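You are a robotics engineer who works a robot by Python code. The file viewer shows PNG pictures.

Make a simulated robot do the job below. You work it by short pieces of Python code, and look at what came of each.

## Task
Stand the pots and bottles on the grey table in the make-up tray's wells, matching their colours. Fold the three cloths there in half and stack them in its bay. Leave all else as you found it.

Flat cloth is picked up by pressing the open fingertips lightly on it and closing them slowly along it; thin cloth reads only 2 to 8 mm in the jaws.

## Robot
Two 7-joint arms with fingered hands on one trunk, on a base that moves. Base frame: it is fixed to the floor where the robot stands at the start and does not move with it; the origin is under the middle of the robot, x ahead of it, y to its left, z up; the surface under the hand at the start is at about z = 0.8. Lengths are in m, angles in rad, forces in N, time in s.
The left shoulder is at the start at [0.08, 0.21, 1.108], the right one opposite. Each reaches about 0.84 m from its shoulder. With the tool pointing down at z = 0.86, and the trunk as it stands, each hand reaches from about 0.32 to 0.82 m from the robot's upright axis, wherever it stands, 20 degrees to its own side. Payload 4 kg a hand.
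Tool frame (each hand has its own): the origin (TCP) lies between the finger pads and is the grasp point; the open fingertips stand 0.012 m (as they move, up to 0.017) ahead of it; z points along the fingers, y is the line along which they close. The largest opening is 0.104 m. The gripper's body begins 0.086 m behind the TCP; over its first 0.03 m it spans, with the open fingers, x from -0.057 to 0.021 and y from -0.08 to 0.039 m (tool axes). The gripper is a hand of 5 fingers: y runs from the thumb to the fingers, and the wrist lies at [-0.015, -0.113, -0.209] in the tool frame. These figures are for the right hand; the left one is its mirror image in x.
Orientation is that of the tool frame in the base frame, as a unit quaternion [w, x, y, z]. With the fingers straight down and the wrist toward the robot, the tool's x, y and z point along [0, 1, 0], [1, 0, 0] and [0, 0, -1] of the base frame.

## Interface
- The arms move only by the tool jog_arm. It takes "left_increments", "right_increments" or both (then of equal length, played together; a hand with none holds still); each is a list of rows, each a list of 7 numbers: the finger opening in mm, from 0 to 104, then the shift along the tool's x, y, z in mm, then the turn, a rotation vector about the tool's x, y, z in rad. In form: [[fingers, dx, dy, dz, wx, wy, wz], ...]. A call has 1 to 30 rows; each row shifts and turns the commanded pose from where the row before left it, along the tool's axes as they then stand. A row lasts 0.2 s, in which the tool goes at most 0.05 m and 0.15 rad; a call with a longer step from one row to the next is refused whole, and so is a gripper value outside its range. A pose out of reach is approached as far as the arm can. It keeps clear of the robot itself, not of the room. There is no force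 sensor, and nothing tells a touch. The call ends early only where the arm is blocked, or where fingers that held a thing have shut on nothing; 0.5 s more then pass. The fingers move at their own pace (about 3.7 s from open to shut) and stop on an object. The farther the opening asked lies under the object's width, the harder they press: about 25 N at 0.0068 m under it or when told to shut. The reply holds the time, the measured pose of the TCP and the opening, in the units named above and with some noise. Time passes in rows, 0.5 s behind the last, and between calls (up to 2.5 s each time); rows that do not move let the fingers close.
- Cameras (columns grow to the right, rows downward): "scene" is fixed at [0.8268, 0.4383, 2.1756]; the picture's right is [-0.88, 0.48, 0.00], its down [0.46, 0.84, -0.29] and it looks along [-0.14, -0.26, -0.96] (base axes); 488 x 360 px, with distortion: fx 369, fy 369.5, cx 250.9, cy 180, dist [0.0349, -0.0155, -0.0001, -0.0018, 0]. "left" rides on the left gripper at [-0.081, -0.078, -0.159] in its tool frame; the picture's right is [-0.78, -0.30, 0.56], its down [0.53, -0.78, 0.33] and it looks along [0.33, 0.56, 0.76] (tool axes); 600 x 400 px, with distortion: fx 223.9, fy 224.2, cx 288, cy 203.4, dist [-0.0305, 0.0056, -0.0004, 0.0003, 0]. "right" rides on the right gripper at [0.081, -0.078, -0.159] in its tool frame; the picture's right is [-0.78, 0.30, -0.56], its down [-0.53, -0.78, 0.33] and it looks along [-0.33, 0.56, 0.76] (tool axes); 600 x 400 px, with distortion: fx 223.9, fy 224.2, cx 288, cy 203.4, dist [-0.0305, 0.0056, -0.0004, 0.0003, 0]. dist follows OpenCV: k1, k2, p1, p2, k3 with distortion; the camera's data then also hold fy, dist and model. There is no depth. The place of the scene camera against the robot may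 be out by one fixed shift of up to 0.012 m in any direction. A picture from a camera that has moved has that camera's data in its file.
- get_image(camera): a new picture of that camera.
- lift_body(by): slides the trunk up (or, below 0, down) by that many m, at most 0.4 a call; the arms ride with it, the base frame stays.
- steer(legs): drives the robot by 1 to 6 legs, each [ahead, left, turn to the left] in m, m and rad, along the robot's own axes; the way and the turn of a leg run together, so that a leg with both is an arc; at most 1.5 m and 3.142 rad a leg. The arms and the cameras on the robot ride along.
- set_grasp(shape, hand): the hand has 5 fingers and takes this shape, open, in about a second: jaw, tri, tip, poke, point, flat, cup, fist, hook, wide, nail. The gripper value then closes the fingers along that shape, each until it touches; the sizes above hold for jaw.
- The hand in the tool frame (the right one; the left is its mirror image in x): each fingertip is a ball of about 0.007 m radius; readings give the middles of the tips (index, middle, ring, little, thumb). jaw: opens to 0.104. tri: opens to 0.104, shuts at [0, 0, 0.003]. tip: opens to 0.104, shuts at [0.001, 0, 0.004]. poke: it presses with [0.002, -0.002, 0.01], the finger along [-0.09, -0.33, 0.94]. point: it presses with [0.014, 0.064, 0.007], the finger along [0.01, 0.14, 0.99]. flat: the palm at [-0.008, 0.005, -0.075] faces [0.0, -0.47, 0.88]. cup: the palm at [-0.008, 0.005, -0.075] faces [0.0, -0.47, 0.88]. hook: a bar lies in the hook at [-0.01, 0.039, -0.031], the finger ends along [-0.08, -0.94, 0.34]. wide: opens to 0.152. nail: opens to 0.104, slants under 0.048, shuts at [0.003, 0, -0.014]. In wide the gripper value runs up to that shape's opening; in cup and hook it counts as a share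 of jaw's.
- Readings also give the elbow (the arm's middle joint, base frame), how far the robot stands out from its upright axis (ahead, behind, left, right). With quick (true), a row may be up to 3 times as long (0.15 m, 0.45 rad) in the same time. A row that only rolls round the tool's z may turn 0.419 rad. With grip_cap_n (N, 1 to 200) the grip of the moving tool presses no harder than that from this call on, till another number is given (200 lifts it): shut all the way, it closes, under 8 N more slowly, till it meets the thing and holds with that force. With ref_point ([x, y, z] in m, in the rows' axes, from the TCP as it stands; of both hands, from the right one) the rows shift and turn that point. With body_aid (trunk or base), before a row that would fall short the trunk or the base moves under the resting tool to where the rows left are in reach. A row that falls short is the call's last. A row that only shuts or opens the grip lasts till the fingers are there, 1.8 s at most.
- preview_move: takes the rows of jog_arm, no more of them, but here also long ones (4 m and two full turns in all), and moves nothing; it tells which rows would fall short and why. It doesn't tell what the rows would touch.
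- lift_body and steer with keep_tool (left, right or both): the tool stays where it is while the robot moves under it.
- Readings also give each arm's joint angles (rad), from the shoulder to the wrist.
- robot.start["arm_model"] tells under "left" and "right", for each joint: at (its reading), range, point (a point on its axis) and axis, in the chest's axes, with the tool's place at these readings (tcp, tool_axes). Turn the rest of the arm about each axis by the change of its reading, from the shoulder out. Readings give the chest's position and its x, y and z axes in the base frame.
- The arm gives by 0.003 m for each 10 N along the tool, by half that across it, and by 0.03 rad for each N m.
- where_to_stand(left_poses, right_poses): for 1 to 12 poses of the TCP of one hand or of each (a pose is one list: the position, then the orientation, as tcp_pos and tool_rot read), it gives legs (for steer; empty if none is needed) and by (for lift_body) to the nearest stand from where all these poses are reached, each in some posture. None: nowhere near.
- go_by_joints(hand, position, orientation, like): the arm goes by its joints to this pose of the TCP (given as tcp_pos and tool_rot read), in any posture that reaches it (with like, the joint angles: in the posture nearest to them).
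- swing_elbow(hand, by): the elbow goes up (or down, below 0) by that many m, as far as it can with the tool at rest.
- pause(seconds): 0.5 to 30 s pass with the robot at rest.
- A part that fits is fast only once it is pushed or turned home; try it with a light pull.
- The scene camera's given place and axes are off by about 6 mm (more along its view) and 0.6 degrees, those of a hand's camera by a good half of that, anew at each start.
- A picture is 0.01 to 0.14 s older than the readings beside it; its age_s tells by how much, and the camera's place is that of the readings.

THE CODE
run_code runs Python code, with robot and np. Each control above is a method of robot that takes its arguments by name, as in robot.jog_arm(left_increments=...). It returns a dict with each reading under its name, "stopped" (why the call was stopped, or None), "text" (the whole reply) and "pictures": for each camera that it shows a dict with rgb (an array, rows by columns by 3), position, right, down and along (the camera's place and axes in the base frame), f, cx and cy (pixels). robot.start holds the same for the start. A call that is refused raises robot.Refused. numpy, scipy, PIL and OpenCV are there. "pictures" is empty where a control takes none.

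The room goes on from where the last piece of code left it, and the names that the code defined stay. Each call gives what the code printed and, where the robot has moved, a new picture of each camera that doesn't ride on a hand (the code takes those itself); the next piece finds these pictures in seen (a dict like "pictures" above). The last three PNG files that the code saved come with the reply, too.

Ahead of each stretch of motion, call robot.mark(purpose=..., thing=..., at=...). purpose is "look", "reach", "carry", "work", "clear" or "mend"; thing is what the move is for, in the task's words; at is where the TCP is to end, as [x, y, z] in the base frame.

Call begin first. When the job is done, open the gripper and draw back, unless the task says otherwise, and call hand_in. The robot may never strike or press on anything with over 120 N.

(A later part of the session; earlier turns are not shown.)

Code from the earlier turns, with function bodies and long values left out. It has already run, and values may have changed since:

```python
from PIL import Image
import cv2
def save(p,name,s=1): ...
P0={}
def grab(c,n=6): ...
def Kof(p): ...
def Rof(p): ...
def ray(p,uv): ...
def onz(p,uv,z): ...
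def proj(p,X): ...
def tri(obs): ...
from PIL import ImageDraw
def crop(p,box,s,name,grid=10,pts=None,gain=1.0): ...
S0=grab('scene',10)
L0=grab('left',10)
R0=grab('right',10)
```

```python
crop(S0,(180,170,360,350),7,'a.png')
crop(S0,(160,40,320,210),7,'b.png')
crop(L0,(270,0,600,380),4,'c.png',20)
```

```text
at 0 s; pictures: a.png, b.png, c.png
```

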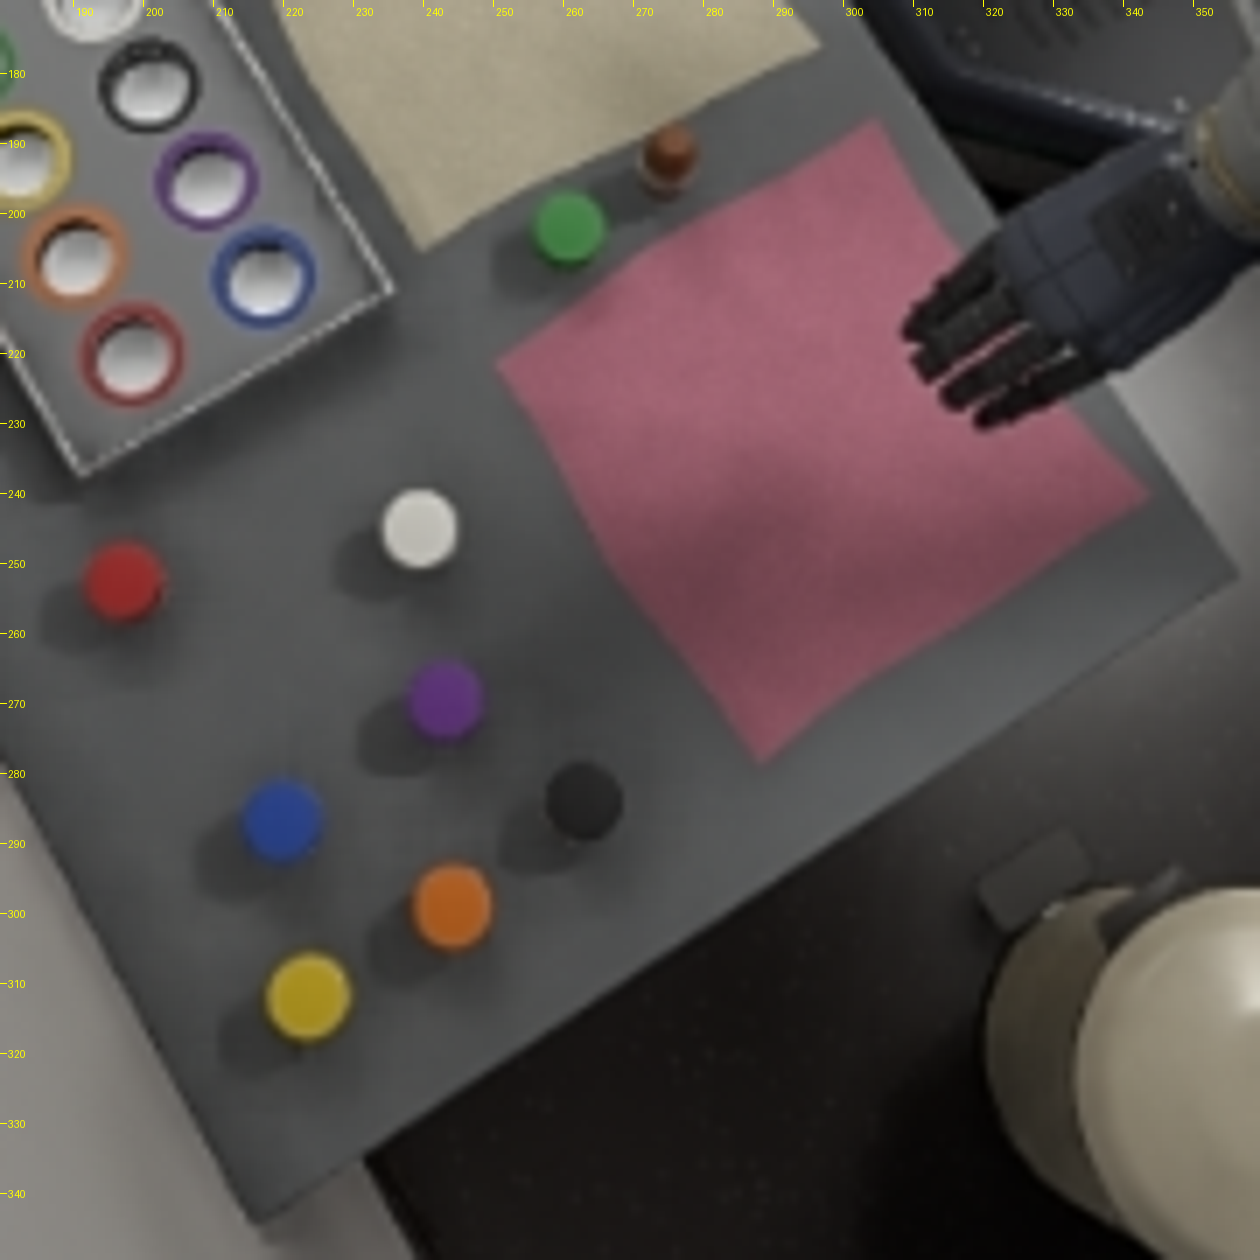

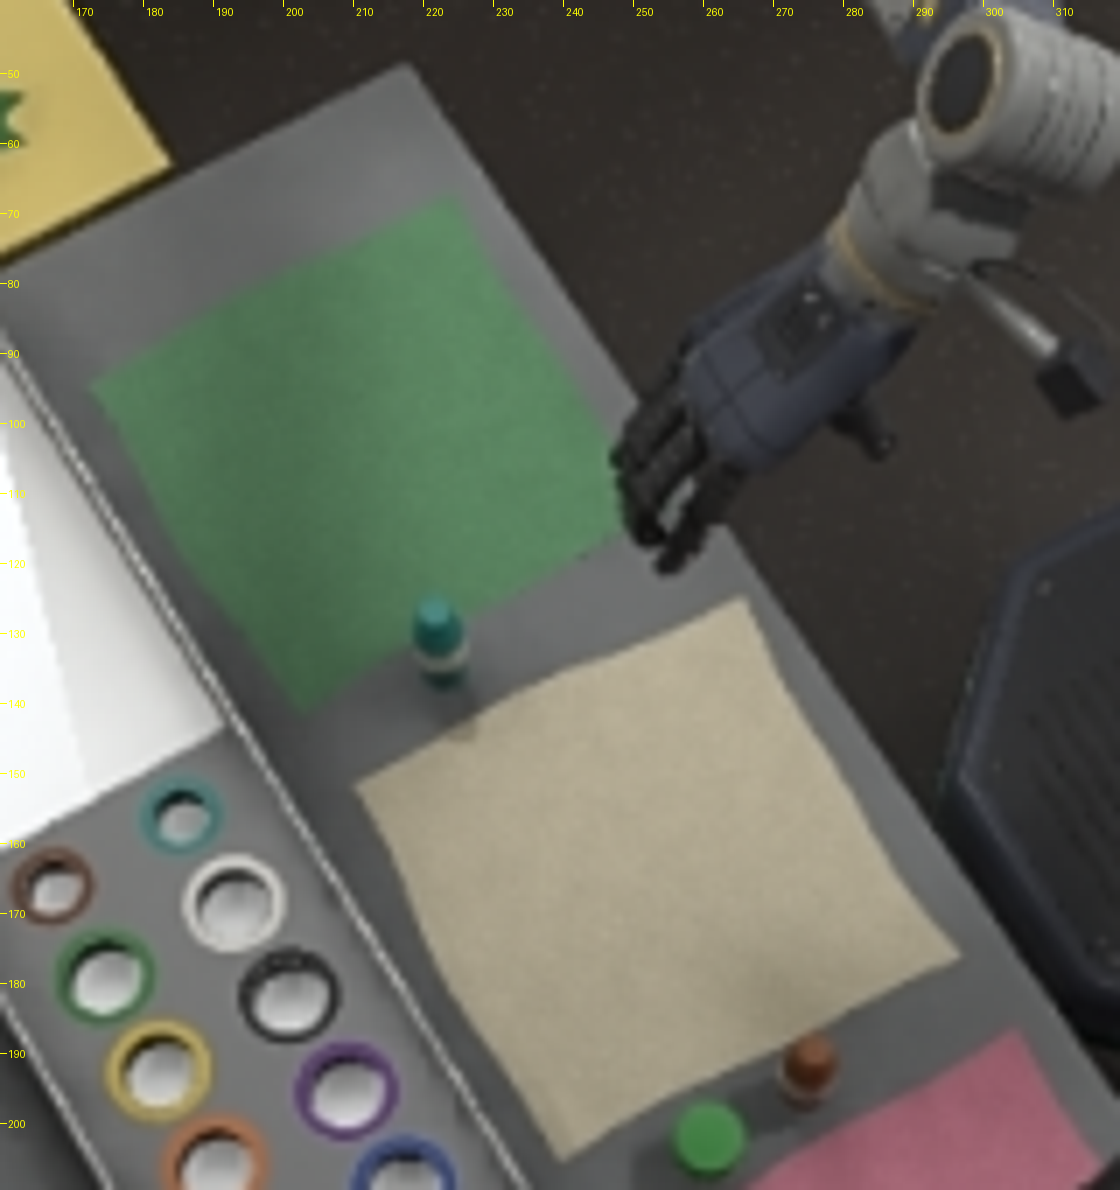

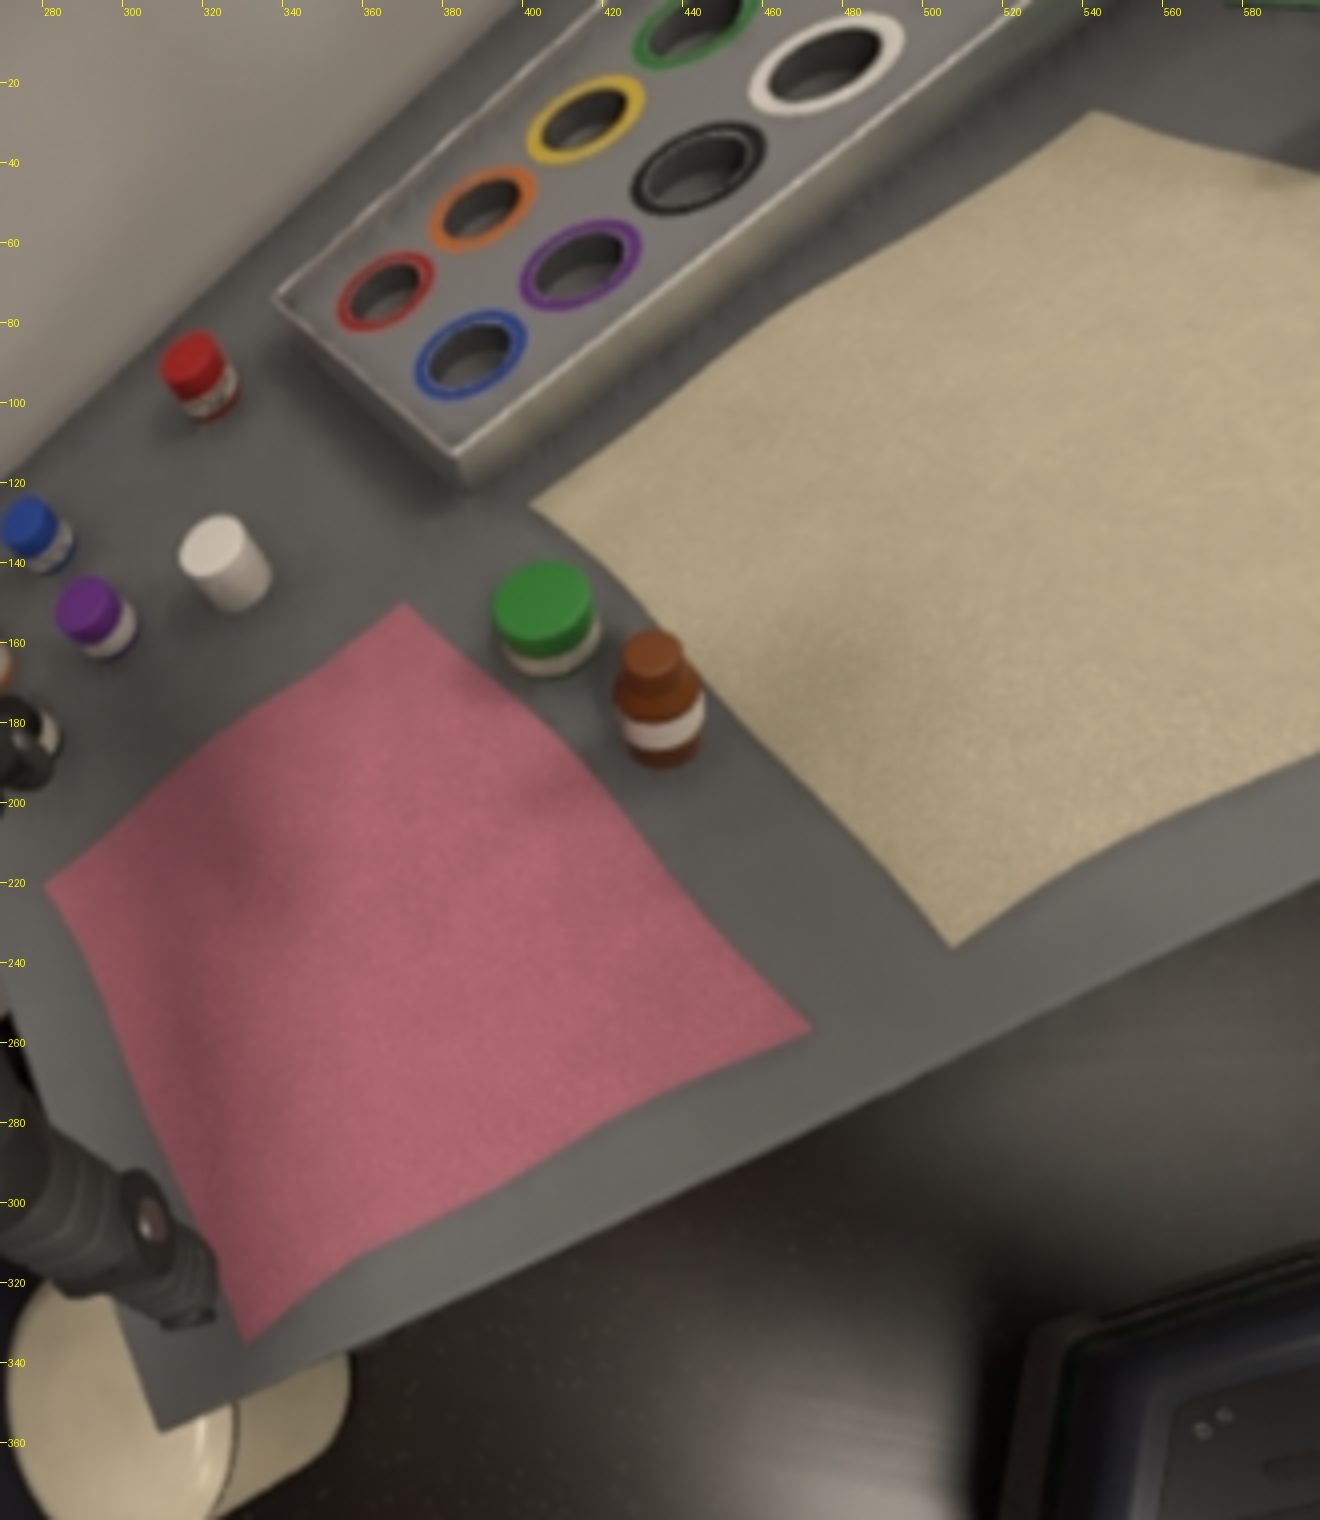

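```python
from scipy.spatial.transform import Rotation as Rot
from scipy.optimize import least_squares
OBS=[]  # (cam, pic, name, uv)
def add(cam,p,org,s,d):
    for k,(X,Y) in d.items(): OBS.append((cam,p,k,np.array([org[0]+X/s-.5,org[1]+Y/s-.5])))
add('scene',S0,(100,70),7,dict(w_teal=(600,604),w_brown=(473,677),w_white=(654,692),w_green=(524,767),w_black=(709,785),w_yellow=(579,861),w_purple=(767,880),w_orange=(635,957),w_blue=(824,977),w_red=(692,1055),tNL=(952,990),tFL=(642,1175),tNR=(385,68),tFR=(93,214)))
add('scene',S0,(180,170),7,dict(p_red=(124,581),p_white=(420,528),p_purple=(445,699),p_blue=(283,819),p_black=(584,801),p_orange=(453,906),p_yellow=(308,996),p_green=(570,227),b_brown=(673,146),c_pFR=(495,364),c_pNR=(876,118),c_pNL=(1151,493),c_pFL=(762,766),T_NL=(1240,574),T_FL=(258,1224)))
add('scene',S0,(160,40),7,dict(c_gNR=(453,194),c_gFR=(90,388),c_gFL=(304,714),c_bNR=(744,596),c_bNL=(962,957),c_bFR=(356,786),c_bFL=(564,1162),b_teal=(435,611),T_NR=(408,63)))
add('left',L0,(230,0),5,dict(w_red=(682,364),w_orange=(803,261),w_yellow=(931,149),w_blue=(789,443),w_purple=(926,331),w_black=(1073,211),w_white=(1233,80),tFL=(543,372),tNL=(769,567),p_red=(437,446),p_white=(465,682),p_blue=(231,651),p_purple=(308,755),p_yellow=(113,714),p_orange=(150,805),p_green=(877,750),b_brown=(1015,816),c_pFR=(705,751),c_bFL=(860,631),T_FL=(42,755)))
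add('left',L0,(270,0),4,dict(c_pFL=(44,886),c_pNL=(247,1343),c_pNR=(812,1027),c_bNL=(953,948),c_bFR=(1095,110),T_NL=(161,1432)))
add('right',R0,(60,0),5,dict(w_red=(831,421),w_orange=(943,508),w_yellow=(1047,587),w_green=(1142,662),w_brown=(1229,729),w_blue=(754,517),w_purple=(879,606),w_black=(994,689),w_white=(1100,765),w_teal=(1195,834),tFL=(808,294),tNL=(604,507),p_red=(700,186),p_white=(385,221),p_green=(389,620),b_brown=(263,694),b_teal=(1191,1109),c_pFR=(406,513),c_bFL=(586,625),c_bFR=(1080,969),c_bNL=(64,1154),c_gFL=(1169,1019)))
add('right',R0,(0,0),2,dict(c_pNR=(58,428),c_bNR=(453,604),c_gNR=(703,686),T_NR=(753,724)))
CAL={c:np.zeros(6) for c in ['scene','left','right']}
def corr(cam,p,cal=None):
    c=(CAL if cal is None else cal)[cam]
    R=Rof(p); q=dict(p)
    q['position']=p['position']+R.T@c[:3]
    R2=Rot.from_rotvec(c[3:]).as_matrix()@R
    q['right'],q['down'],q['along']=R2
    return q
PT={}
def BA(verbose=True):
    global CAL,PT
    names=sorted(set(o[2] for o in OBS))
    X0=[]
    for n in names:
        ob=[(corr(o[0],o[1]),o[3]) for o in OBS if o[2]==n]
        X0.append(tri(ob)[0] if len(ob)>1 else onz(*ob[0],0.83))
    groups={}
    for o in OBS: groups.setdefault(id(o[1]),[]).append(o)
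    G=list(groups.values())
    def grp(n):
        if n.startswith('w_'): return 0
        if n.startswith('p_'): return 1
        if n.startswith('c_') or n.startswith('T_'): return 2
        if n in('tNL','tFL','tNR','tFR'): return 3
        return None
    idx={n:i for i,n in enumerate(names)}
    def unpack(x):
        cal={c:x[6*i:6*i+6] for i,c in enumerate(['scene','left','right'])}
        return cal,x[18:22],x[22:22+6*len(G)].reshape(-1,6),x[22+6*len(G):].reshape(-1,3)
    def res(x):
        cal,zs,E,X=unpack(x); r=[]
        for g,e in zip(G,E):
            cam=g[0][0]
            p=corr(cam,g[0][1],{cam:cal[cam]+e})
            r.append(((proj(p,X[[idx[o[2]] for o in g]])-np.array([o[3] for o in g]))/0.35).ravel())
            r.append(e/(np.array([.0007]*3+[.0015]*3) if cam!='scene' else 1e-5))
        r.append(cal['scene']/np.array([.007,.007,.009,.007,.007,.007]))
        for c in['left','right']: r.append(cal[c]/np.array([.002,.002,.003,.004,.004,.004]))
        r.append([(X[idx[n],2]-zs[grp(n)])/(0.0005 if grp(n)!=2 else .001) for n in names if grp(n) is not None])
        return np.concatenate(r)
    x0=np.concatenate([np.concatenate([CAL[c] for c in['scene','left','right']]),[.83,.84,.8,.84],np.zeros(6*len(G)),np.ravel(X0)])
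    s=least_squares(res,x0,loss='soft_l1',f_scale=2,x_scale=0.003)
    CAL,zs,E,X=unpack(s.x); PT={n:X[idx[n]] for n in names}
    cov=np.linalg.inv(s.jac.T@s.jac); sd=np.sqrt(np.diag(cov)); sdX=unpack(sd)[3]
    print('zs',zs.round(4),sd[18:22].round(4),'cost',s.cost)
    for c in CAL: print(c,CAL[c].round(4))
    if verbose:
        for n in names:
            print(n,PT[n].round(4),sdX[idx[n]].round(4),[(o[0][0],(proj(corr(o[0],o[1]),PT[n])[0]-o[3]).round(1).tolist()) for o in OBS if o[2]==n])
    return zs
zs=BA()
```

```text
zs [0.8277 0.8413 0.8033 0.8363] [0.004  0.0039 0.0041 0.004 ] cost 19.25999740084421
scene [-0.0051 -0.0029  0.0024  0.0075 -0.0022  0.008 ]
left [-0.0007 -0.0003  0.0009 -0.0036  0.0021 -0.002 ]
right [-0.0003  0.0008 -0.0008  0.     -0.0027  0.0047]
T_FL [1.0105 0.5332 0.8031] [0.0053 0.0039 0.0042] [('s', [-0.1, -0.1]), ('l', [-0.3, -0.1])]
T_NL [0.418  0.5004 0.8028] [0.0023 0.0034 0.0042] [('s', [0.1, -0.4]), ('l', [-0.3, -0.2])]
T_NR [ 0.4749 -0.508   0.8035] [0.0029 0.0061 0.0042] [('s', [-0.3, 0.4]), ('r', [0.2, 0.2])]
b_brown [0.5786 0.1726 0.8772] [0.0023 0.0018 0.0037] [('s', [0.1, -0.5]), ('l', [-0.3, -0.0]), ('r', [0.1, 0.2])]
b_teal [ 0.6373 -0.1435  0.8759] [0.003  0.0032 0.0041] [('s', [0.0, 0.0]), ('r', [0.1, 0.0])]
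c_bFL [0.7153 0.147  0.8036] [0.0032 0.002  0.0041] [('s', [-0.3, 0.3]), ('l', [0.1, -0.1]), ('r', [-0.1, 0.1])]
c_bFR [ 0.7158 -0.1023  0.8035] [0.0033 0.003  0.0042] [('s', [-0.3, -0.2]), ('l', [-0.0, 0.0]), ('r', [-0.1, -0.0])]
c_bNL [0.4636 0.149  0.8025] [0.002  0.0018 0.0041] [('s', [0.2, -0.1]), ('l', [-0.1, -0.2]), ('r', [-0.0, 0.0])]
c_bNR [ 0.4636 -0.099   0.8031] [0.0022 0.0028 0.0042] [('s', [0.3, -0.1]), ('r', [0.2, 0.0])]
c_gFL [ 0.7218 -0.155   0.8035] [0.0034 0.0033 0.0042] [('s', [-0.1, -0.1]), ('r', [-0.1, 0.0])]
c_gFR [ 0.7401 -0.3994  0.8033] [0.0039 0.0053 0.0042] [('s', [-0.0, 0.0])]
c_gNR [ 0.4905 -0.4148  0.8033] [0.0027 0.0053 0.0042] [('s', [0.1, -0.1]), ('r', [0.2, -0.0])]
c_pFL [0.6882 0.4667 0.8038] [0.0032 0.0032 0.0042] [('s', [-0.0, 0.2]), ('l', [0.1, -0.1])]
c_pFR [0.7105 0.2181 0.8031] [0.0031 0.0021 0.0041] [('s', [-0.4, 0.0]), ('l', [0.2, -0.1]), ('r', [-0.2, -0.0])]
c_pNL [0.437  0.4455 0.8037] [0.0022 0.003  0.0042] [('s', [0.3, 0.3]), ('l', [0.0, -0.3])]
c_pNR [0.4593 0.1989 0.8038] [0.002  0.0018 0.0041] [('s', [0.1, 0.0]), ('l', [-0.3, 0.1]), ('r', [0.3, 0.3])]
p_black [0.7776 0.4375 0.8413] [0.0037 0.0032 0.0039] [('s', [0.0, 0.0])]
p_blue [0.9123 0.3736 0.8413] [0.0045 0.0029 0.0039] [('s', [0.0, -0.0]), ('l', [-0.1, -0.1])]
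p_green [0.643  0.1795 0.8414] [0.0026 0.0019 0.0039] [('s', [-0.0, 0.1]), ('l', [-0.2, -0.0]), ('r', [0.1, 0.2])]
p_orange [0.8579 0.4492 0.8413] [0.0042 0.0032 0.0039] [('s', [-0.1, -0.1]), ('l', [-0.2, -0.1])]
p_purple [0.8143 0.3606 0.8411] [0.0038 0.0027 0.0039] [('s', [0.1, -0.3]), ('l', [-0.4, -0.2])]
p_red [0.9303 0.2319 0.8413] [0.0046 0.0024 0.0039] [('s', [0.0, -0.1]), ('l', [-0.2, -0.0]), ('r', [0.1, 0.1])]
p_white [0.7874 0.2813 0.8415] [0.0036 0.0023 0.0039] [('s', [-0.2, 0.3]), ('l', [-0.0, -0.1]), ('r', [-0.1, 0.3])]
p_yellow [0.9388 0.4526 0.8413] [0.0047 0.0033 0.0039] [('s', [0.0, 0.0]), ('l', [-0.1, -0.2])]
tFL [0.9271 0.1722 0.8362] [0.0046 0.0024 0.004 ] [('s', [-0.3, -0.1]), ('l', [0.2, -0.3]), ('r', [-0.5, -0.1])]
tFR [ 0.9612 -0.47    0.8363] [0.0053 0.006  0.004 ] [('s', [-0.0, 0.0])]
tNL [0.7419 0.1627 0.8363] [0.0033 0.002  0.004 ] [('s', [-0.3, -0.1]), ('l', [-0.2, -0.2]), ('r', [-0.2, 0.3])]
tNR [ 0.7757 -0.4784  0.8363] [0.0042 0.0059 0.004 ] [('s', [-0.0, 0.0])]
w_black [ 8.031e-01 -2.000e-04  8.276e-01] [0.0037 0.0025 0.004 ] [('s', [0.2, 0.1]), ('l', [-0.1, -0.1]), ('r', [0.2, 0.1])]
w_blue [0.7965 0.1234 0.8277] [0.0036 0.0021 0.004 ] [('s', [0.1, 0.0]), ('l', [-0.2, 0.0]), ('r', [0.2, 0.1])]
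w_brown [ 0.8894 -0.1176  0.8277] [0.0044 0.0032 0.004 ] [('s', [0.0, -0.0]), ('r', [0.1, 0.0])]
w_green [ 0.8865 -0.0577  0.8276] [0.0044 0.0029 0.004 ] [('s', [0.1, -0.0]), ('r', [0.1, -0.1])]
w_orange [0.8798 0.0659 0.8276] [0.0042 0.0024 0.004 ] [('s', [0.1, 0.0]), ('l', [-0.0, -0.2]), ('r', [-0.0, 0.0])]
w_purple [0.7997 0.0616 0.8278] [0.0036 0.0022 0.004 ] [('s', [0.0, 0.1]), ('l', [-0.1, 0.0]), ('r', [0.2, 0.2])]
w_red [0.8768 0.1277 0.8278] [0.0042 0.0023 0.004 ] [('s', [0.0, 0.1]), ('l', [-0.0, -0.0]), ('r', [0.1, 0.1])]
w_teal [ 0.8097 -0.1223  0.8276] [0.0039 0.0032 0.004 ] [('s', [0.2, 0.1]), ('r', [0.2, 0.0])]
w_white [ 0.8063 -0.0621  0.8277] [0.0038 0.0028 0.004 ] [('s', [0.1, 0.2]), ('l', [-0.1, -0.1]), ('r', [0.2, 0.1])]
w_yellow [0.8836 0.0041 0.8277] [0.0043 0.0026 0.004 ] [('s', [-0.0, 0.0]), ('l', [-0.0, -0.1]), ('r', [-0.0, 0.0])]
at 0 s; pictures: none, as the robot has not moved
```

```python
Sc=corr('scene',S0);Lc=corr('left',L0);Rc=corr('right',R0)
def px(org,s,X,Y): return np.array([org[0]+X/s-.5,org[1]+Y/s-.5])
print('bay floor',[onz(Sc,px((100,70),7,*q),0.807).round(3) for q in[(391,102),(117,237)]])
print('deck edge',[onz(Sc,px((100,70),7,*q),0.8277).round(3) for q in[(645,517),(368,671)]])
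for z in (0.1,0.2,0.3):
    print(z,'base R',[onz(Rc,px((0,0),2,*q),z).round(3) for q in[(0,735),(150,675),(270,715),(290,790)]],'L',[onz(Lc,px((0,0),2,*q),z).round(3) for q in[(1040,790),(1060,660),(1195,625)]])
    print(z,'base S',[onz(Sc,px((0,0),3,*q),z).round(3) for q in[(885,460),(915,370),(1010,315),(1163,440),(950,570)]])
print('wall foot',[onz(Sc,px((0,0),3,*q),0).round(3) for q in[(697,1008),(733,1078)]])
print('yellow table',[onz(Sc,px((0,0),3,*q),0.8).round(3) for q in[(552,190),(273,335)]])
def ortho(p,xr,yr,z,res=0.0005):
    xs=np.arange(xr[1],xr[0],-res); ys=np.arange(yr[1],yr[0],-res)
    X,Y=np.meshgrid(xs,ys,indexing='ij')
    P=np.stack([X,Y,np.full_like(X,z)],-1).reshape(-1,3)
    Xc=(P-p['position'])@Rof(p).T
    x=Xc[:,0]/Xc[:,2];y=Xc[:,1]/Xc[:,2];r2=x*x+y*y
    k1,k2,p1,p2,k3=p['dist']; f=1+k1*r2+k2*r2*r2
    u=p['f']*(x*f+2*p1*x*y+p2*(r2+2*x*x))+p['cx']; v=p['fy']*(y*f+p1*(r2+2*y*y)+2*p2*x*y)+p['cy']
    u[Xc[:,2]<=0]=-10
    return cv2.remap(p['rgb'],u.reshape(X.shape).astype(np.float32),v.reshape(X.shape).astype(np.float32),cv2.INTER_CUBIC)
def orthoim(p,xr,yr,z,res=0.0005,step=0.02,circ=(),gain=1.0,poly=()):
    a=np.clip(ortho(p,xr,yr,z,res)*float(gain),0,255).astype(np.uint8)
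    im=Image.fromarray(a); d=ImageDraw.Draw(im)
    for x in np.arange(np.ceil(xr[0]/step)*step,xr[1],step):
        r=(xr[1]-x)/res; d.line([0,r,8,r],fill='yellow'); d.text((10,r-5),'%.2f'%x,fill='yellow')
    for y in np.arange(np.ceil(yr[0]/step)*step,yr[1],step):
        c=(yr[1]-y)/res; d.line([c,0,c,8],fill='yellow'); d.text((c-10,10),'%.2f'%y,fill='yellow')
    for x,y,rad in circ:
        r=(xr[1]-x)/res;c=(yr[1]-y)/res;q=rad/res; d.ellipse([c-q,r-q,c+q,r+q],outline='cyan')
    for pl in poly:
        d.line([((yr[1]-q[1])/res,(xr[1]-q[0])/res) for q in list(pl)+[pl[0]]],fill='cyan')
    return im
orthoim(Sc,(0.38,1.05),(-0.56,0.56),0.803,0.0008,0.05).save('a.png')
W=[n for n in PT if n.startswith('w_')]
orthoim(Rc,(0.73,0.95),(-0.17,0.19),0.8277,0.00025,0.02,[(*PT[n][:2],0.02) for n in W]).save('b.png')
orthoim(Sc,(0.55,0.98),(0.12,0.5),0.8413,0.0004,0.02,[(*PT[n][:2],0.018) for n in PT if n.startswith('p_')]).save('c.png')
```

```text
bay floor [array([ 0.781, -0.476,  0.807]), array([ 0.958, -0.47 ,  0.807])]
deck edge [array([ 0.766, -0.158,  0.828]), array([ 0.938, -0.148,  0.828])]
0.1 base R [array([0.137, 0.226, 0.1  ]), array([0.254, 0.109, 0.1  ]), array([ 0.252, -0.097,  0.1  ]), array([ 0.159, -0.193,  0.1  ])] L [array([0.123, 0.242, 0.1  ]), array([0.264, 0.104, 0.1  ]), array([ 0.256, -0.068,  0.1  ])]
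0.1 base S [array([ 0.216, -0.129,  0.1  ]), array([ 0.063, -0.27 ,  0.1  ]), array([-0.175, -0.283,  0.1  ]), array([-0.296,  0.099,  0.1  ]), array([0.22 , 0.127, 0.1  ])]
0.2 base R [array([0.162, 0.209, 0.2  ]), array([0.269, 0.103, 0.2  ]), array([ 0.267, -0.085,  0.2  ]), array([ 0.182, -0.173,  0.2  ])] L [array([0.15 , 0.243, 0.2  ]), array([0.279, 0.118, 0.2  ]), array([ 0.271, -0.038,  0.2  ])]
0.2 base S [array([ 0.246, -0.102,  0.2  ]), array([ 0.1  , -0.236,  0.2  ]), array([-0.127, -0.248,  0.2  ]), array([-0.242,  0.116,  0.2  ]), array([0.25 , 0.142, 0.2  ])]
0.3 base R [array([0.187, 0.192, 0.3  ]), array([0.283, 0.097, 0.3  ]), array([ 0.281, -0.072,  0.3  ]), array([ 0.205, -0.152,  0.3  ])] L [array([0.177, 0.245, 0.3  ]), array([0.293, 0.132, 0.3  ]), array([ 0.286, -0.009,  0.3  ])]
0.3 base S [array([ 0.275, -0.075,  0.3  ]), array([ 0.136, -0.202,  0.3  ]), array([-0.078, -0.214,  0.3  ]), array([-0.187,  0.132,  0.3  ]), array([0.279, 0.156, 0.3  ])]
wall foot [array([ 1.023,  0.594, -0.   ]), array([1.02 , 0.726, 0.   ])]
yellow table [array([ 0.633, -0.517,  0.8  ]), array([ 1.063, -0.49 ,  0.8  ])]
at 0 s; pictures: a.png, b.png, c.png
```

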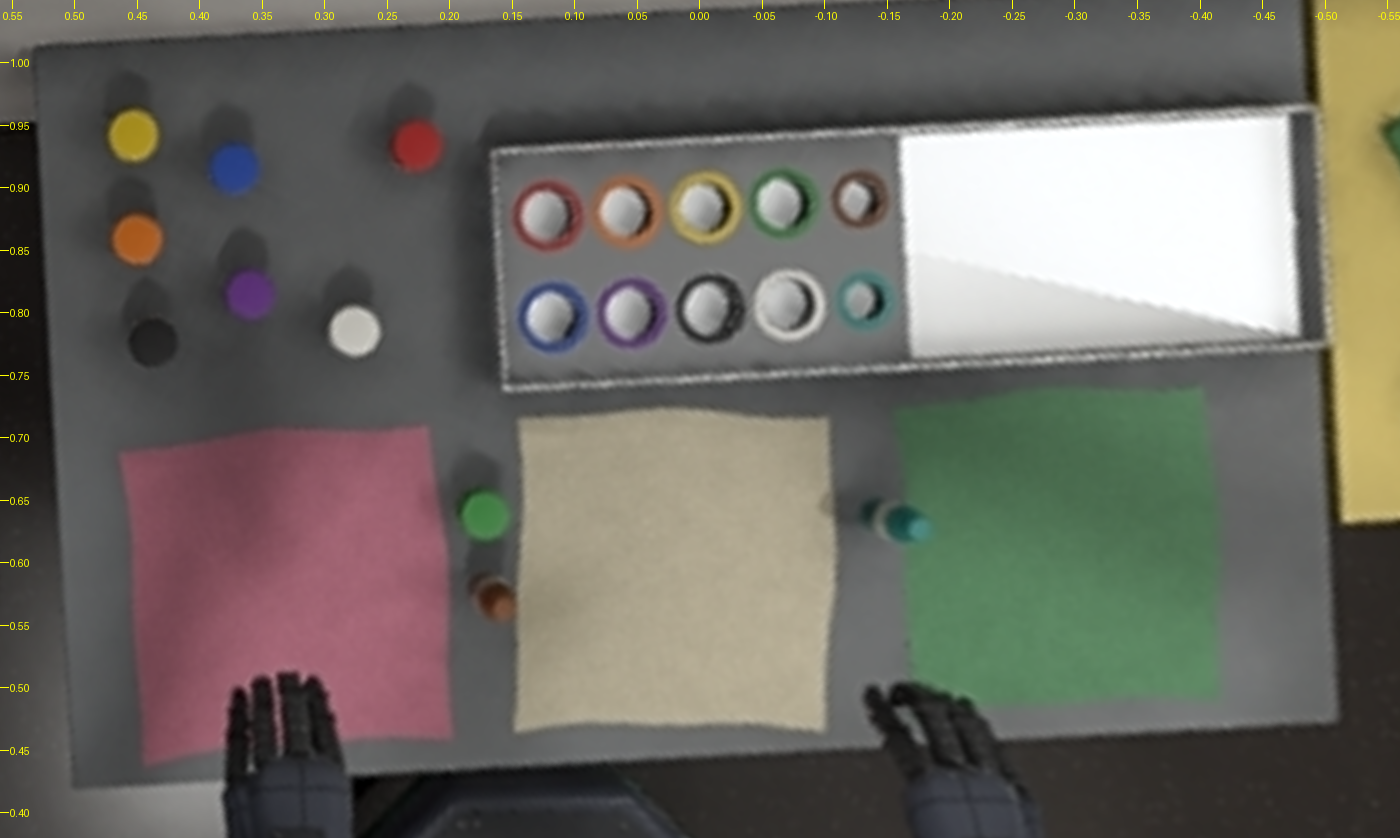

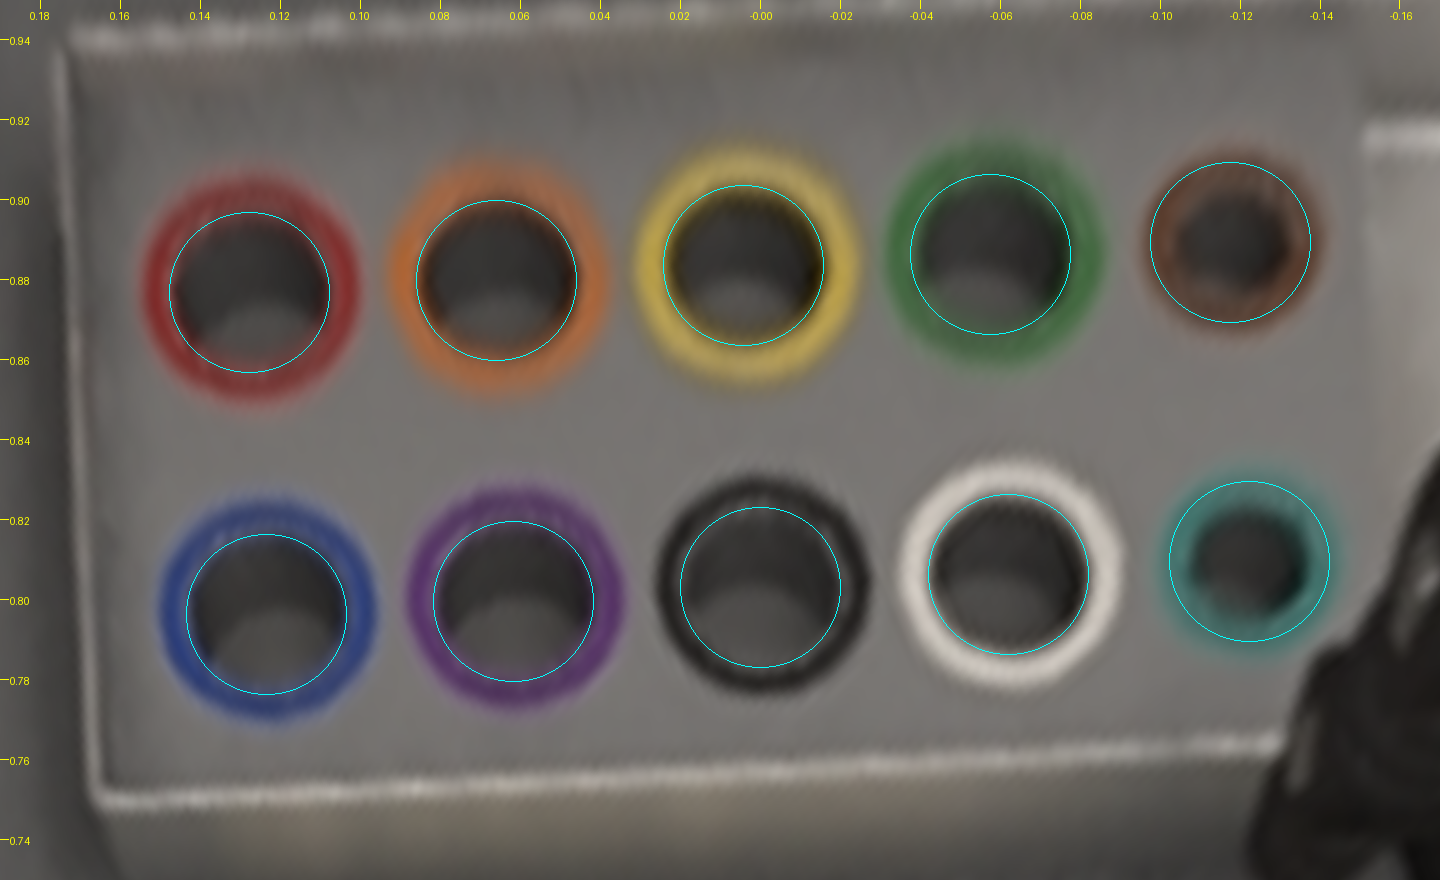

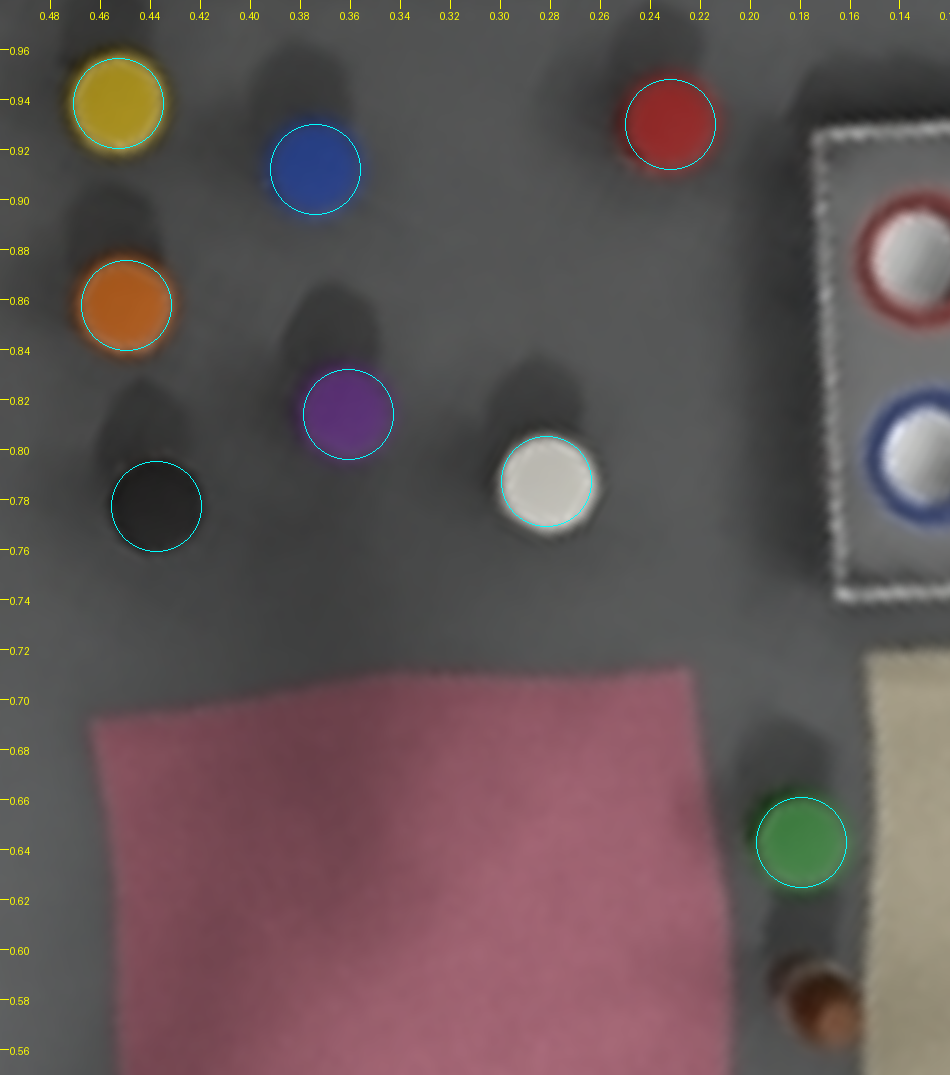

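```python
def q2R(q): return Rot.from_quat([q[1],q[2],q[3],q[0]]).as_matrix()
def R2q(R):
    q=Rot.from_matrix(R).as_quat(); return [q[3],q[0],q[1],q[2]]
RD=np.array([[0,1,0],[1,0,0],[0,0,-1.]])
def Rz(a): return Rot.from_rotvec([0,0,a]).as_matrix()
def down(yaw_deg,pitch=0,roll=0):
    # pitch>0: fingers tilt forward ; roll about the forward axis
    return Rz(np.radians(yaw_deg))@Rot.from_rotvec([0,-np.radians(pitch),0]).as_matrix()@Rot.from_rotvec([np.radians(roll),0,0]).as_matrix()@RD
AM=robot.start['arm_model']
def fk(h,q):
    m=AM[h]; T=np.eye(4); pts=[]
    for i in range(7):
        a=np.array(m['axis'][i]);a/=np.linalg.norm(a);p=np.array(m['point'][i])
        pts.append(T[:3,:3]@p+T[:3,3])
        R=Rot.from_rotvec(a*(q[i]-m['at'][i])).as_matrix();M=np.eye(4);M[:3,:3]=R;M[:3,3]=p-R@p;T=T@M
    return T[:3,:3]@np.array(m['tcp'])+T[:3,3],T[:3,:3]@np.array(m['tool_axes']).T,pts
def ik(h,pos,R,base,cz=1.108,q0=None):
    B=Rz(base[2]);p=B.T@(np.array(pos)-[base[0],base[1],cz]);Rl=B.T@R
    rg=np.array(AM[h]['range']);q0=np.array(AM[h]['at'] if q0 is None else q0)
    def f(q):
        a,b,_=fk(h,q); return np.concatenate([(a-p)*100,Rot.from_matrix(b@Rl.T).as_rotvec()*30,(q-q0)*0.02])
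    s=least_squares(f,np.clip(q0,rg[:,0]+.06,rg[:,1]-.06),bounds=(rg[:,0]+.05,rg[:,1]-.05))
    a,b,pts=fk(h,s.x)
    return s.x,np.linalg.norm(a-p),B@pts[3]+[base[0],base[1],cz]
names=['p_yellow','p_red','p_blue','p_orange','p_green','b_brown','b_teal','w_green','w_brown','w_yellow','w_red','w_white','w_teal']
for base in [(0.135,0.085,np.radians(-25)),(0.15,0.09,np.radians(-20)),(0.16,0.08,np.radians(-12))]:
    sh=np.array(base[:2])+(Rz(base[2])@[0.077,0.21,0])[:2]
    print(base,sh)
    for n in names:
        X=PT[n].copy();X[2]=0.845 if n[0]!='b' else .87
        yaw=np.degrees(np.arctan2(X[1]-sh[1],X[0]-sh[0]))
        q,e,el=ik('left',X,down(yaw),base)
        print(n,round(yaw),round(np.linalg.norm(X[:2]-sh),3),q.round(2),round(e,4),el.round(2))
poses=[list(np.r_[PT[n][:2],0.85])+R2q(down(y)) for n,y in[('p_yellow',15),('p_red',0),('w_green',-25),('b_brown',-15)]]
print(robot.where_to_stand(left_poses=poses)['text'])
```

```text
(0.135, 0.085, np.float64(-0.4363323129985824)) [0.29353553 0.24278303]
p_yellow 18 0.679 [ 1.01  1.34 -1.06  0.53  0.87 -0.98  0.24] 0.0 [0.53 0.41 1.03]
p_red -1 0.637 [ 0.84  1.25 -1.11  0.87  0.8  -1.09  0.39] 0.0 [0.55 0.37 1.01]
p_blue 12 0.632 [ 1.07  1.23 -1.09  0.9   0.77 -1.11  0.39] 0.0 [0.51 0.42 1.  ]
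p_orange 20 0.601 [ 1.3   1.17 -1.09  1.1   0.71 -1.19  0.44] 0.0 [0.46 0.46 0.98]
p_green -10 0.355 [ 1.44  0.93 -1.48  2.16  0.59 -1.51  0.75] 0.0 [0.4  0.45 0.93]
b_brown -14 0.294 [ 1.51  0.97 -1.51  2.39  0.65 -1.62  0.83] 0.0 [0.39 0.47 0.94]
b_teal -48 0.517 [ 0.35  1.17 -1.25  1.53  0.76 -1.33  0.64] 0.0 [0.57 0.24 0.99]
w_green -27 0.665 [ 0.3   1.32 -1.12  0.66  0.88 -1.01  0.31] 0.0 [0.58 0.22 1.03]
w_brown -31 0.696 [ 0.06  1.4  -1.08  0.33  0.97 -0.92  0.15] 0.0 [0.57 0.15 1.05]
w_yellow -22 0.636 [ 0.48  1.26 -1.14  0.88  0.82 -1.08  0.4 ] 0.0 [0.58 0.27 1.01]
w_red -11 0.595 [ 0.79  1.19 -1.15  1.13  0.75 -1.18  0.48] 0.0 [0.54 0.35 0.99]
w_white -31 0.597 [ 0.45  1.21 -1.18  1.12  0.78 -1.16  0.5 ] 0.0 [0.57 0.26 0.99]
w_teal -35 0.632 [ 0.27  1.26 -1.16  0.91  0.83 -1.08  0.42] 0.0 [0.58 0.21 1.01]
(0.15, 0.09, np.float64(-0.3490658503988659)) [0.29418056 0.2609999 ]
p_yellow 17 0.672 [ 0.93  1.32 -1.07  0.59  0.86 -1.    0.27] 0.0 [0.53 0.43 1.03]
p_red -3 0.637 [ 0.73  1.26 -1.12  0.87  0.81 -1.09  0.39] 0.0 [0.55 0.38 1.01]
p_blue 10 0.628 [ 0.97  1.23 -1.1   0.93  0.78 -1.11  0.4 ] 0.0 [0.51 0.44 1.  ]
p_orange 18 0.594 [ 1.21  1.16 -1.1   1.13  0.71 -1.19  0.46] 0.0 [0.46 0.48 0.98]
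p_green -13 0.358 [ 1.3   0.93 -1.48  2.15  0.59 -1.51  0.75] 0.0 [0.42 0.47 0.93]
b_brown -17 0.298 [ 1.35  0.98 -1.51  2.37  0.66 -1.61  0.83] 0.0 [0.41 0.48 0.94]
b_teal -50 0.53 [ 0.21  1.19 -1.24  1.47  0.78 -1.3   0.63] 0.0 [0.57 0.24 0.99]
w_green -28 0.673 [ 0.15  1.34 -1.12  0.6   0.9  -0.99  0.28] 0.0 [0.58 0.22 1.03]
w_brown -32 0.705 [-0.12  1.43 -1.06  0.17  1.01 -0.88  0.06] 0.0 [0.57 0.14 1.06]
w_yellow -24 0.643 [ 0.35  1.28 -1.15  0.83  0.84 -1.06  0.38] 0.0 [0.58 0.28 1.01]
w_red -13 0.598 [ 0.67  1.2  -1.16  1.12  0.76 -1.17  0.48] 0.0 [0.55 0.36 0.99]
w_white -32 0.606 [ 0.32  1.22 -1.19  1.07  0.8  -1.14  0.48] 0.0 [0.57 0.27 1.  ]
w_teal -37 0.642 [ 0.13  1.28 -1.16  0.84  0.85 -1.06  0.39] 0.0 [0.58 0.21 1.02]
(0.16, 0.08, np.float64(-0.20943951023931956)) [0.27897882 0.2694018 ]
p_yellow 16 0.685 [ 0.71  1.36 -1.07  0.47  0.91 -0.96  0.21] 0.0 [0.53 0.42 1.04]
p_red -3 0.652 [ 0.53  1.29 -1.12  0.76  0.85 -1.05  0.35] 0.0 [0.55 0.37 1.02]
p_blue 9 0.642 [ 0.78  1.26 -1.11  0.84  0.81 -1.08  0.37] 0.0 [0.51 0.44 1.01]
p_orange 17 0.606 [ 1.02  1.19 -1.12  1.07  0.74 -1.16  0.45] 0.0 [0.46 0.48 0.99]
p_green -14 0.375 [ 1.1   0.95 -1.45  2.09  0.6  -1.49  0.74] 0.0 [0.42 0.47 0.93]
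b_brown -18 0.315 [ 1.15  0.98 -1.47  2.32  0.66 -1.6   0.82] 0.0 [0.41 0.48 0.94]
b_teal -49 0.547 [ 0.05  1.22 -1.24  1.4   0.8  -1.27  0.61] 0.0 [0.56 0.24 1.  ]
w_green -28 0.69 [-0.07  1.38 -1.1   0.41  0.96 -0.94  0.19] 0.0 [0.57 0.2  1.04]
w_brown -32 0.723 [-0.29  1.46 -1.19  0.08  1.17 -0.83  0.02] 0.0097 [0.55 0.14 1.07]
w_yellow -24 0.66 [ 0.14  1.31 -1.14  0.7   0.88 -1.02  0.33] 0.0 [0.57 0.27 1.02]
w_red -13 0.614 [ 0.48  1.23 -1.16  1.02  0.8  -1.13  0.45] 0.0 [0.54 0.36 1.  ]
w_white -32 0.623 [ 0.13  1.25 -1.18  0.97  0.83 -1.1   0.45] 0.0 [0.56 0.26 1.01]
w_teal -36 0.66 [-0.07  1.32 -1.15  0.71  0.89 -1.02  0.34] 0.0 [0.56 0.21 1.03]
legs: [[0.3, 0.075, 0.0]]
by: 0.1
at 0 s; pictures: scene
```

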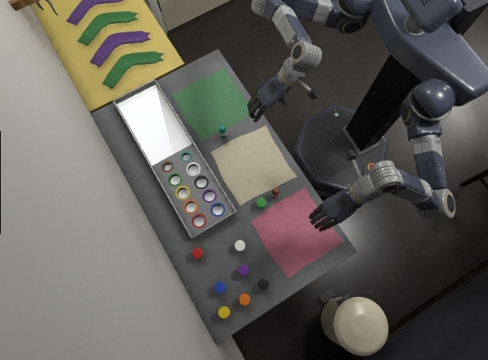

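```python
robot.mark(purpose='reach',thing='pots and bottles',at=[0.732,0.017,1.054])
r=robot.steer(legs=[[0.24,0.06,0.0]])
print(r['text'])
if not r['stopped']:
    r=robot.set_grasp(shape='tri',hand='right')
    r=robot.set_grasp(shape='tri',hand='left')
    print(r['text'])
ST=r
S1=grab('scene',8);L1=grab('left',8);R1=grab('right',8)
save(L1,'a.png',2);save(R1,'b.png',2)
```

```text
t: 2.1
left_tcp_pos: [0.7327, 0.3967, 1.0513]
left_tool_rot: [0.001, 0.707, 0.707, 0.0]
left_width: 0.1037
left_shape: jaw
left_fingertips: [[-0.0059, 0.0581, 0.0036], [0.0117, 0.0596, 0.0045], [0.0277, 0.0603, 0.0002], [0.0429, 0.0571, -0.0198], [0.0004, -0.0586, 0.0018]]
left_joint angles: [1.107, 1.454, -0.846, 1.7, 1.215, -1.717, 0.394]
left_elbow: [0.437, 0.542, 1.06]
right_tcp_pos: [0.7257, 0.0164, 1.0553]
right_tool_rot: [0.001, 0.708, 0.707, -0.001]
right_width: 0.1037
right_shape: jaw
right_fingertips: [[0.0062, 0.0587, 0.0034], [-0.0113, 0.0598, 0.0043], [-0.0286, 0.0592, 0.0001], [-0.0432, 0.0567, -0.0189], [-0.0002, -0.0583, 0.0017]]
right_joint angles: [0.422, 1.85, -1.223, 1.698, 1.269, -1.691, 1.239]
right_elbow: [0.573, -0.286, 1.184]
trunk travel left (down, up): [-0.483, 0.357]
robot x, y, heading: [0.2385, 0.0594, 0.002]
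stands out: [0.57, 0.27, 0.55, 0.41]
chest position: [0.2375, 0.0614, 1.108]
chest axes: [[1.0, -0.0016, -0.0008], [0.0016, 1.0, -0.0006], [0.0008, 0.0006, 1.0]]
t: 3.9
left_tcp_pos: [0.7352, 0.3972, 1.0502]
left_tool_rot: [0.0, 0.708, 0.706, -0.001]
left_width: 0.1021
left_shape: tri
left_fingertips: [[-0.008, 0.0576, 0.0031], [0.0086, 0.0592, 0.0048], [0.0248, -0.0067, -0.0504], [0.0376, -0.0087, -0.0566], [0.0004, -0.0586, 0.0018]]
left_joint angles: [1.105, 1.454, -0.846, 1.696, 1.215, -1.717, 0.393]
left_elbow: [0.437, 0.542, 1.06]
right_tcp_pos: [0.728, 0.0166, 1.0541]
right_tool_rot: [-0.001, 0.708, 0.707, -0.002]
right_width: 0.1021
right_shape: tri
right_fingertips: [[0.0088, 0.0576, 0.0033], [-0.0091, 0.0587, 0.0043], [-0.0243, -0.0079, -0.0557], [-0.0362, -0.0082, -0.0622], [0.0001, -0.0594, 0.0018]]
right_joint angles: [0.422, 1.848, -1.223, 1.698, 1.269, -1.691, 1.237]
right_elbow: [0.573, -0.286, 1.184]
trunk travel left (down, up): [-0.483, 0.357]
robot x, y, heading: [0.2387, 0.0595, 0.002]
stands out: [0.57, 0.27, 0.55, 0.41]
chest position: [0.2396, 0.0617, 1.1079]
chest axes: [[1.0, -0.0016, -0.0026], [0.0016, 1.0, -0.0008], [0.0026, 0.0008, 1.0]]
at 4 s; pictures: scene, a.png, b.png
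```

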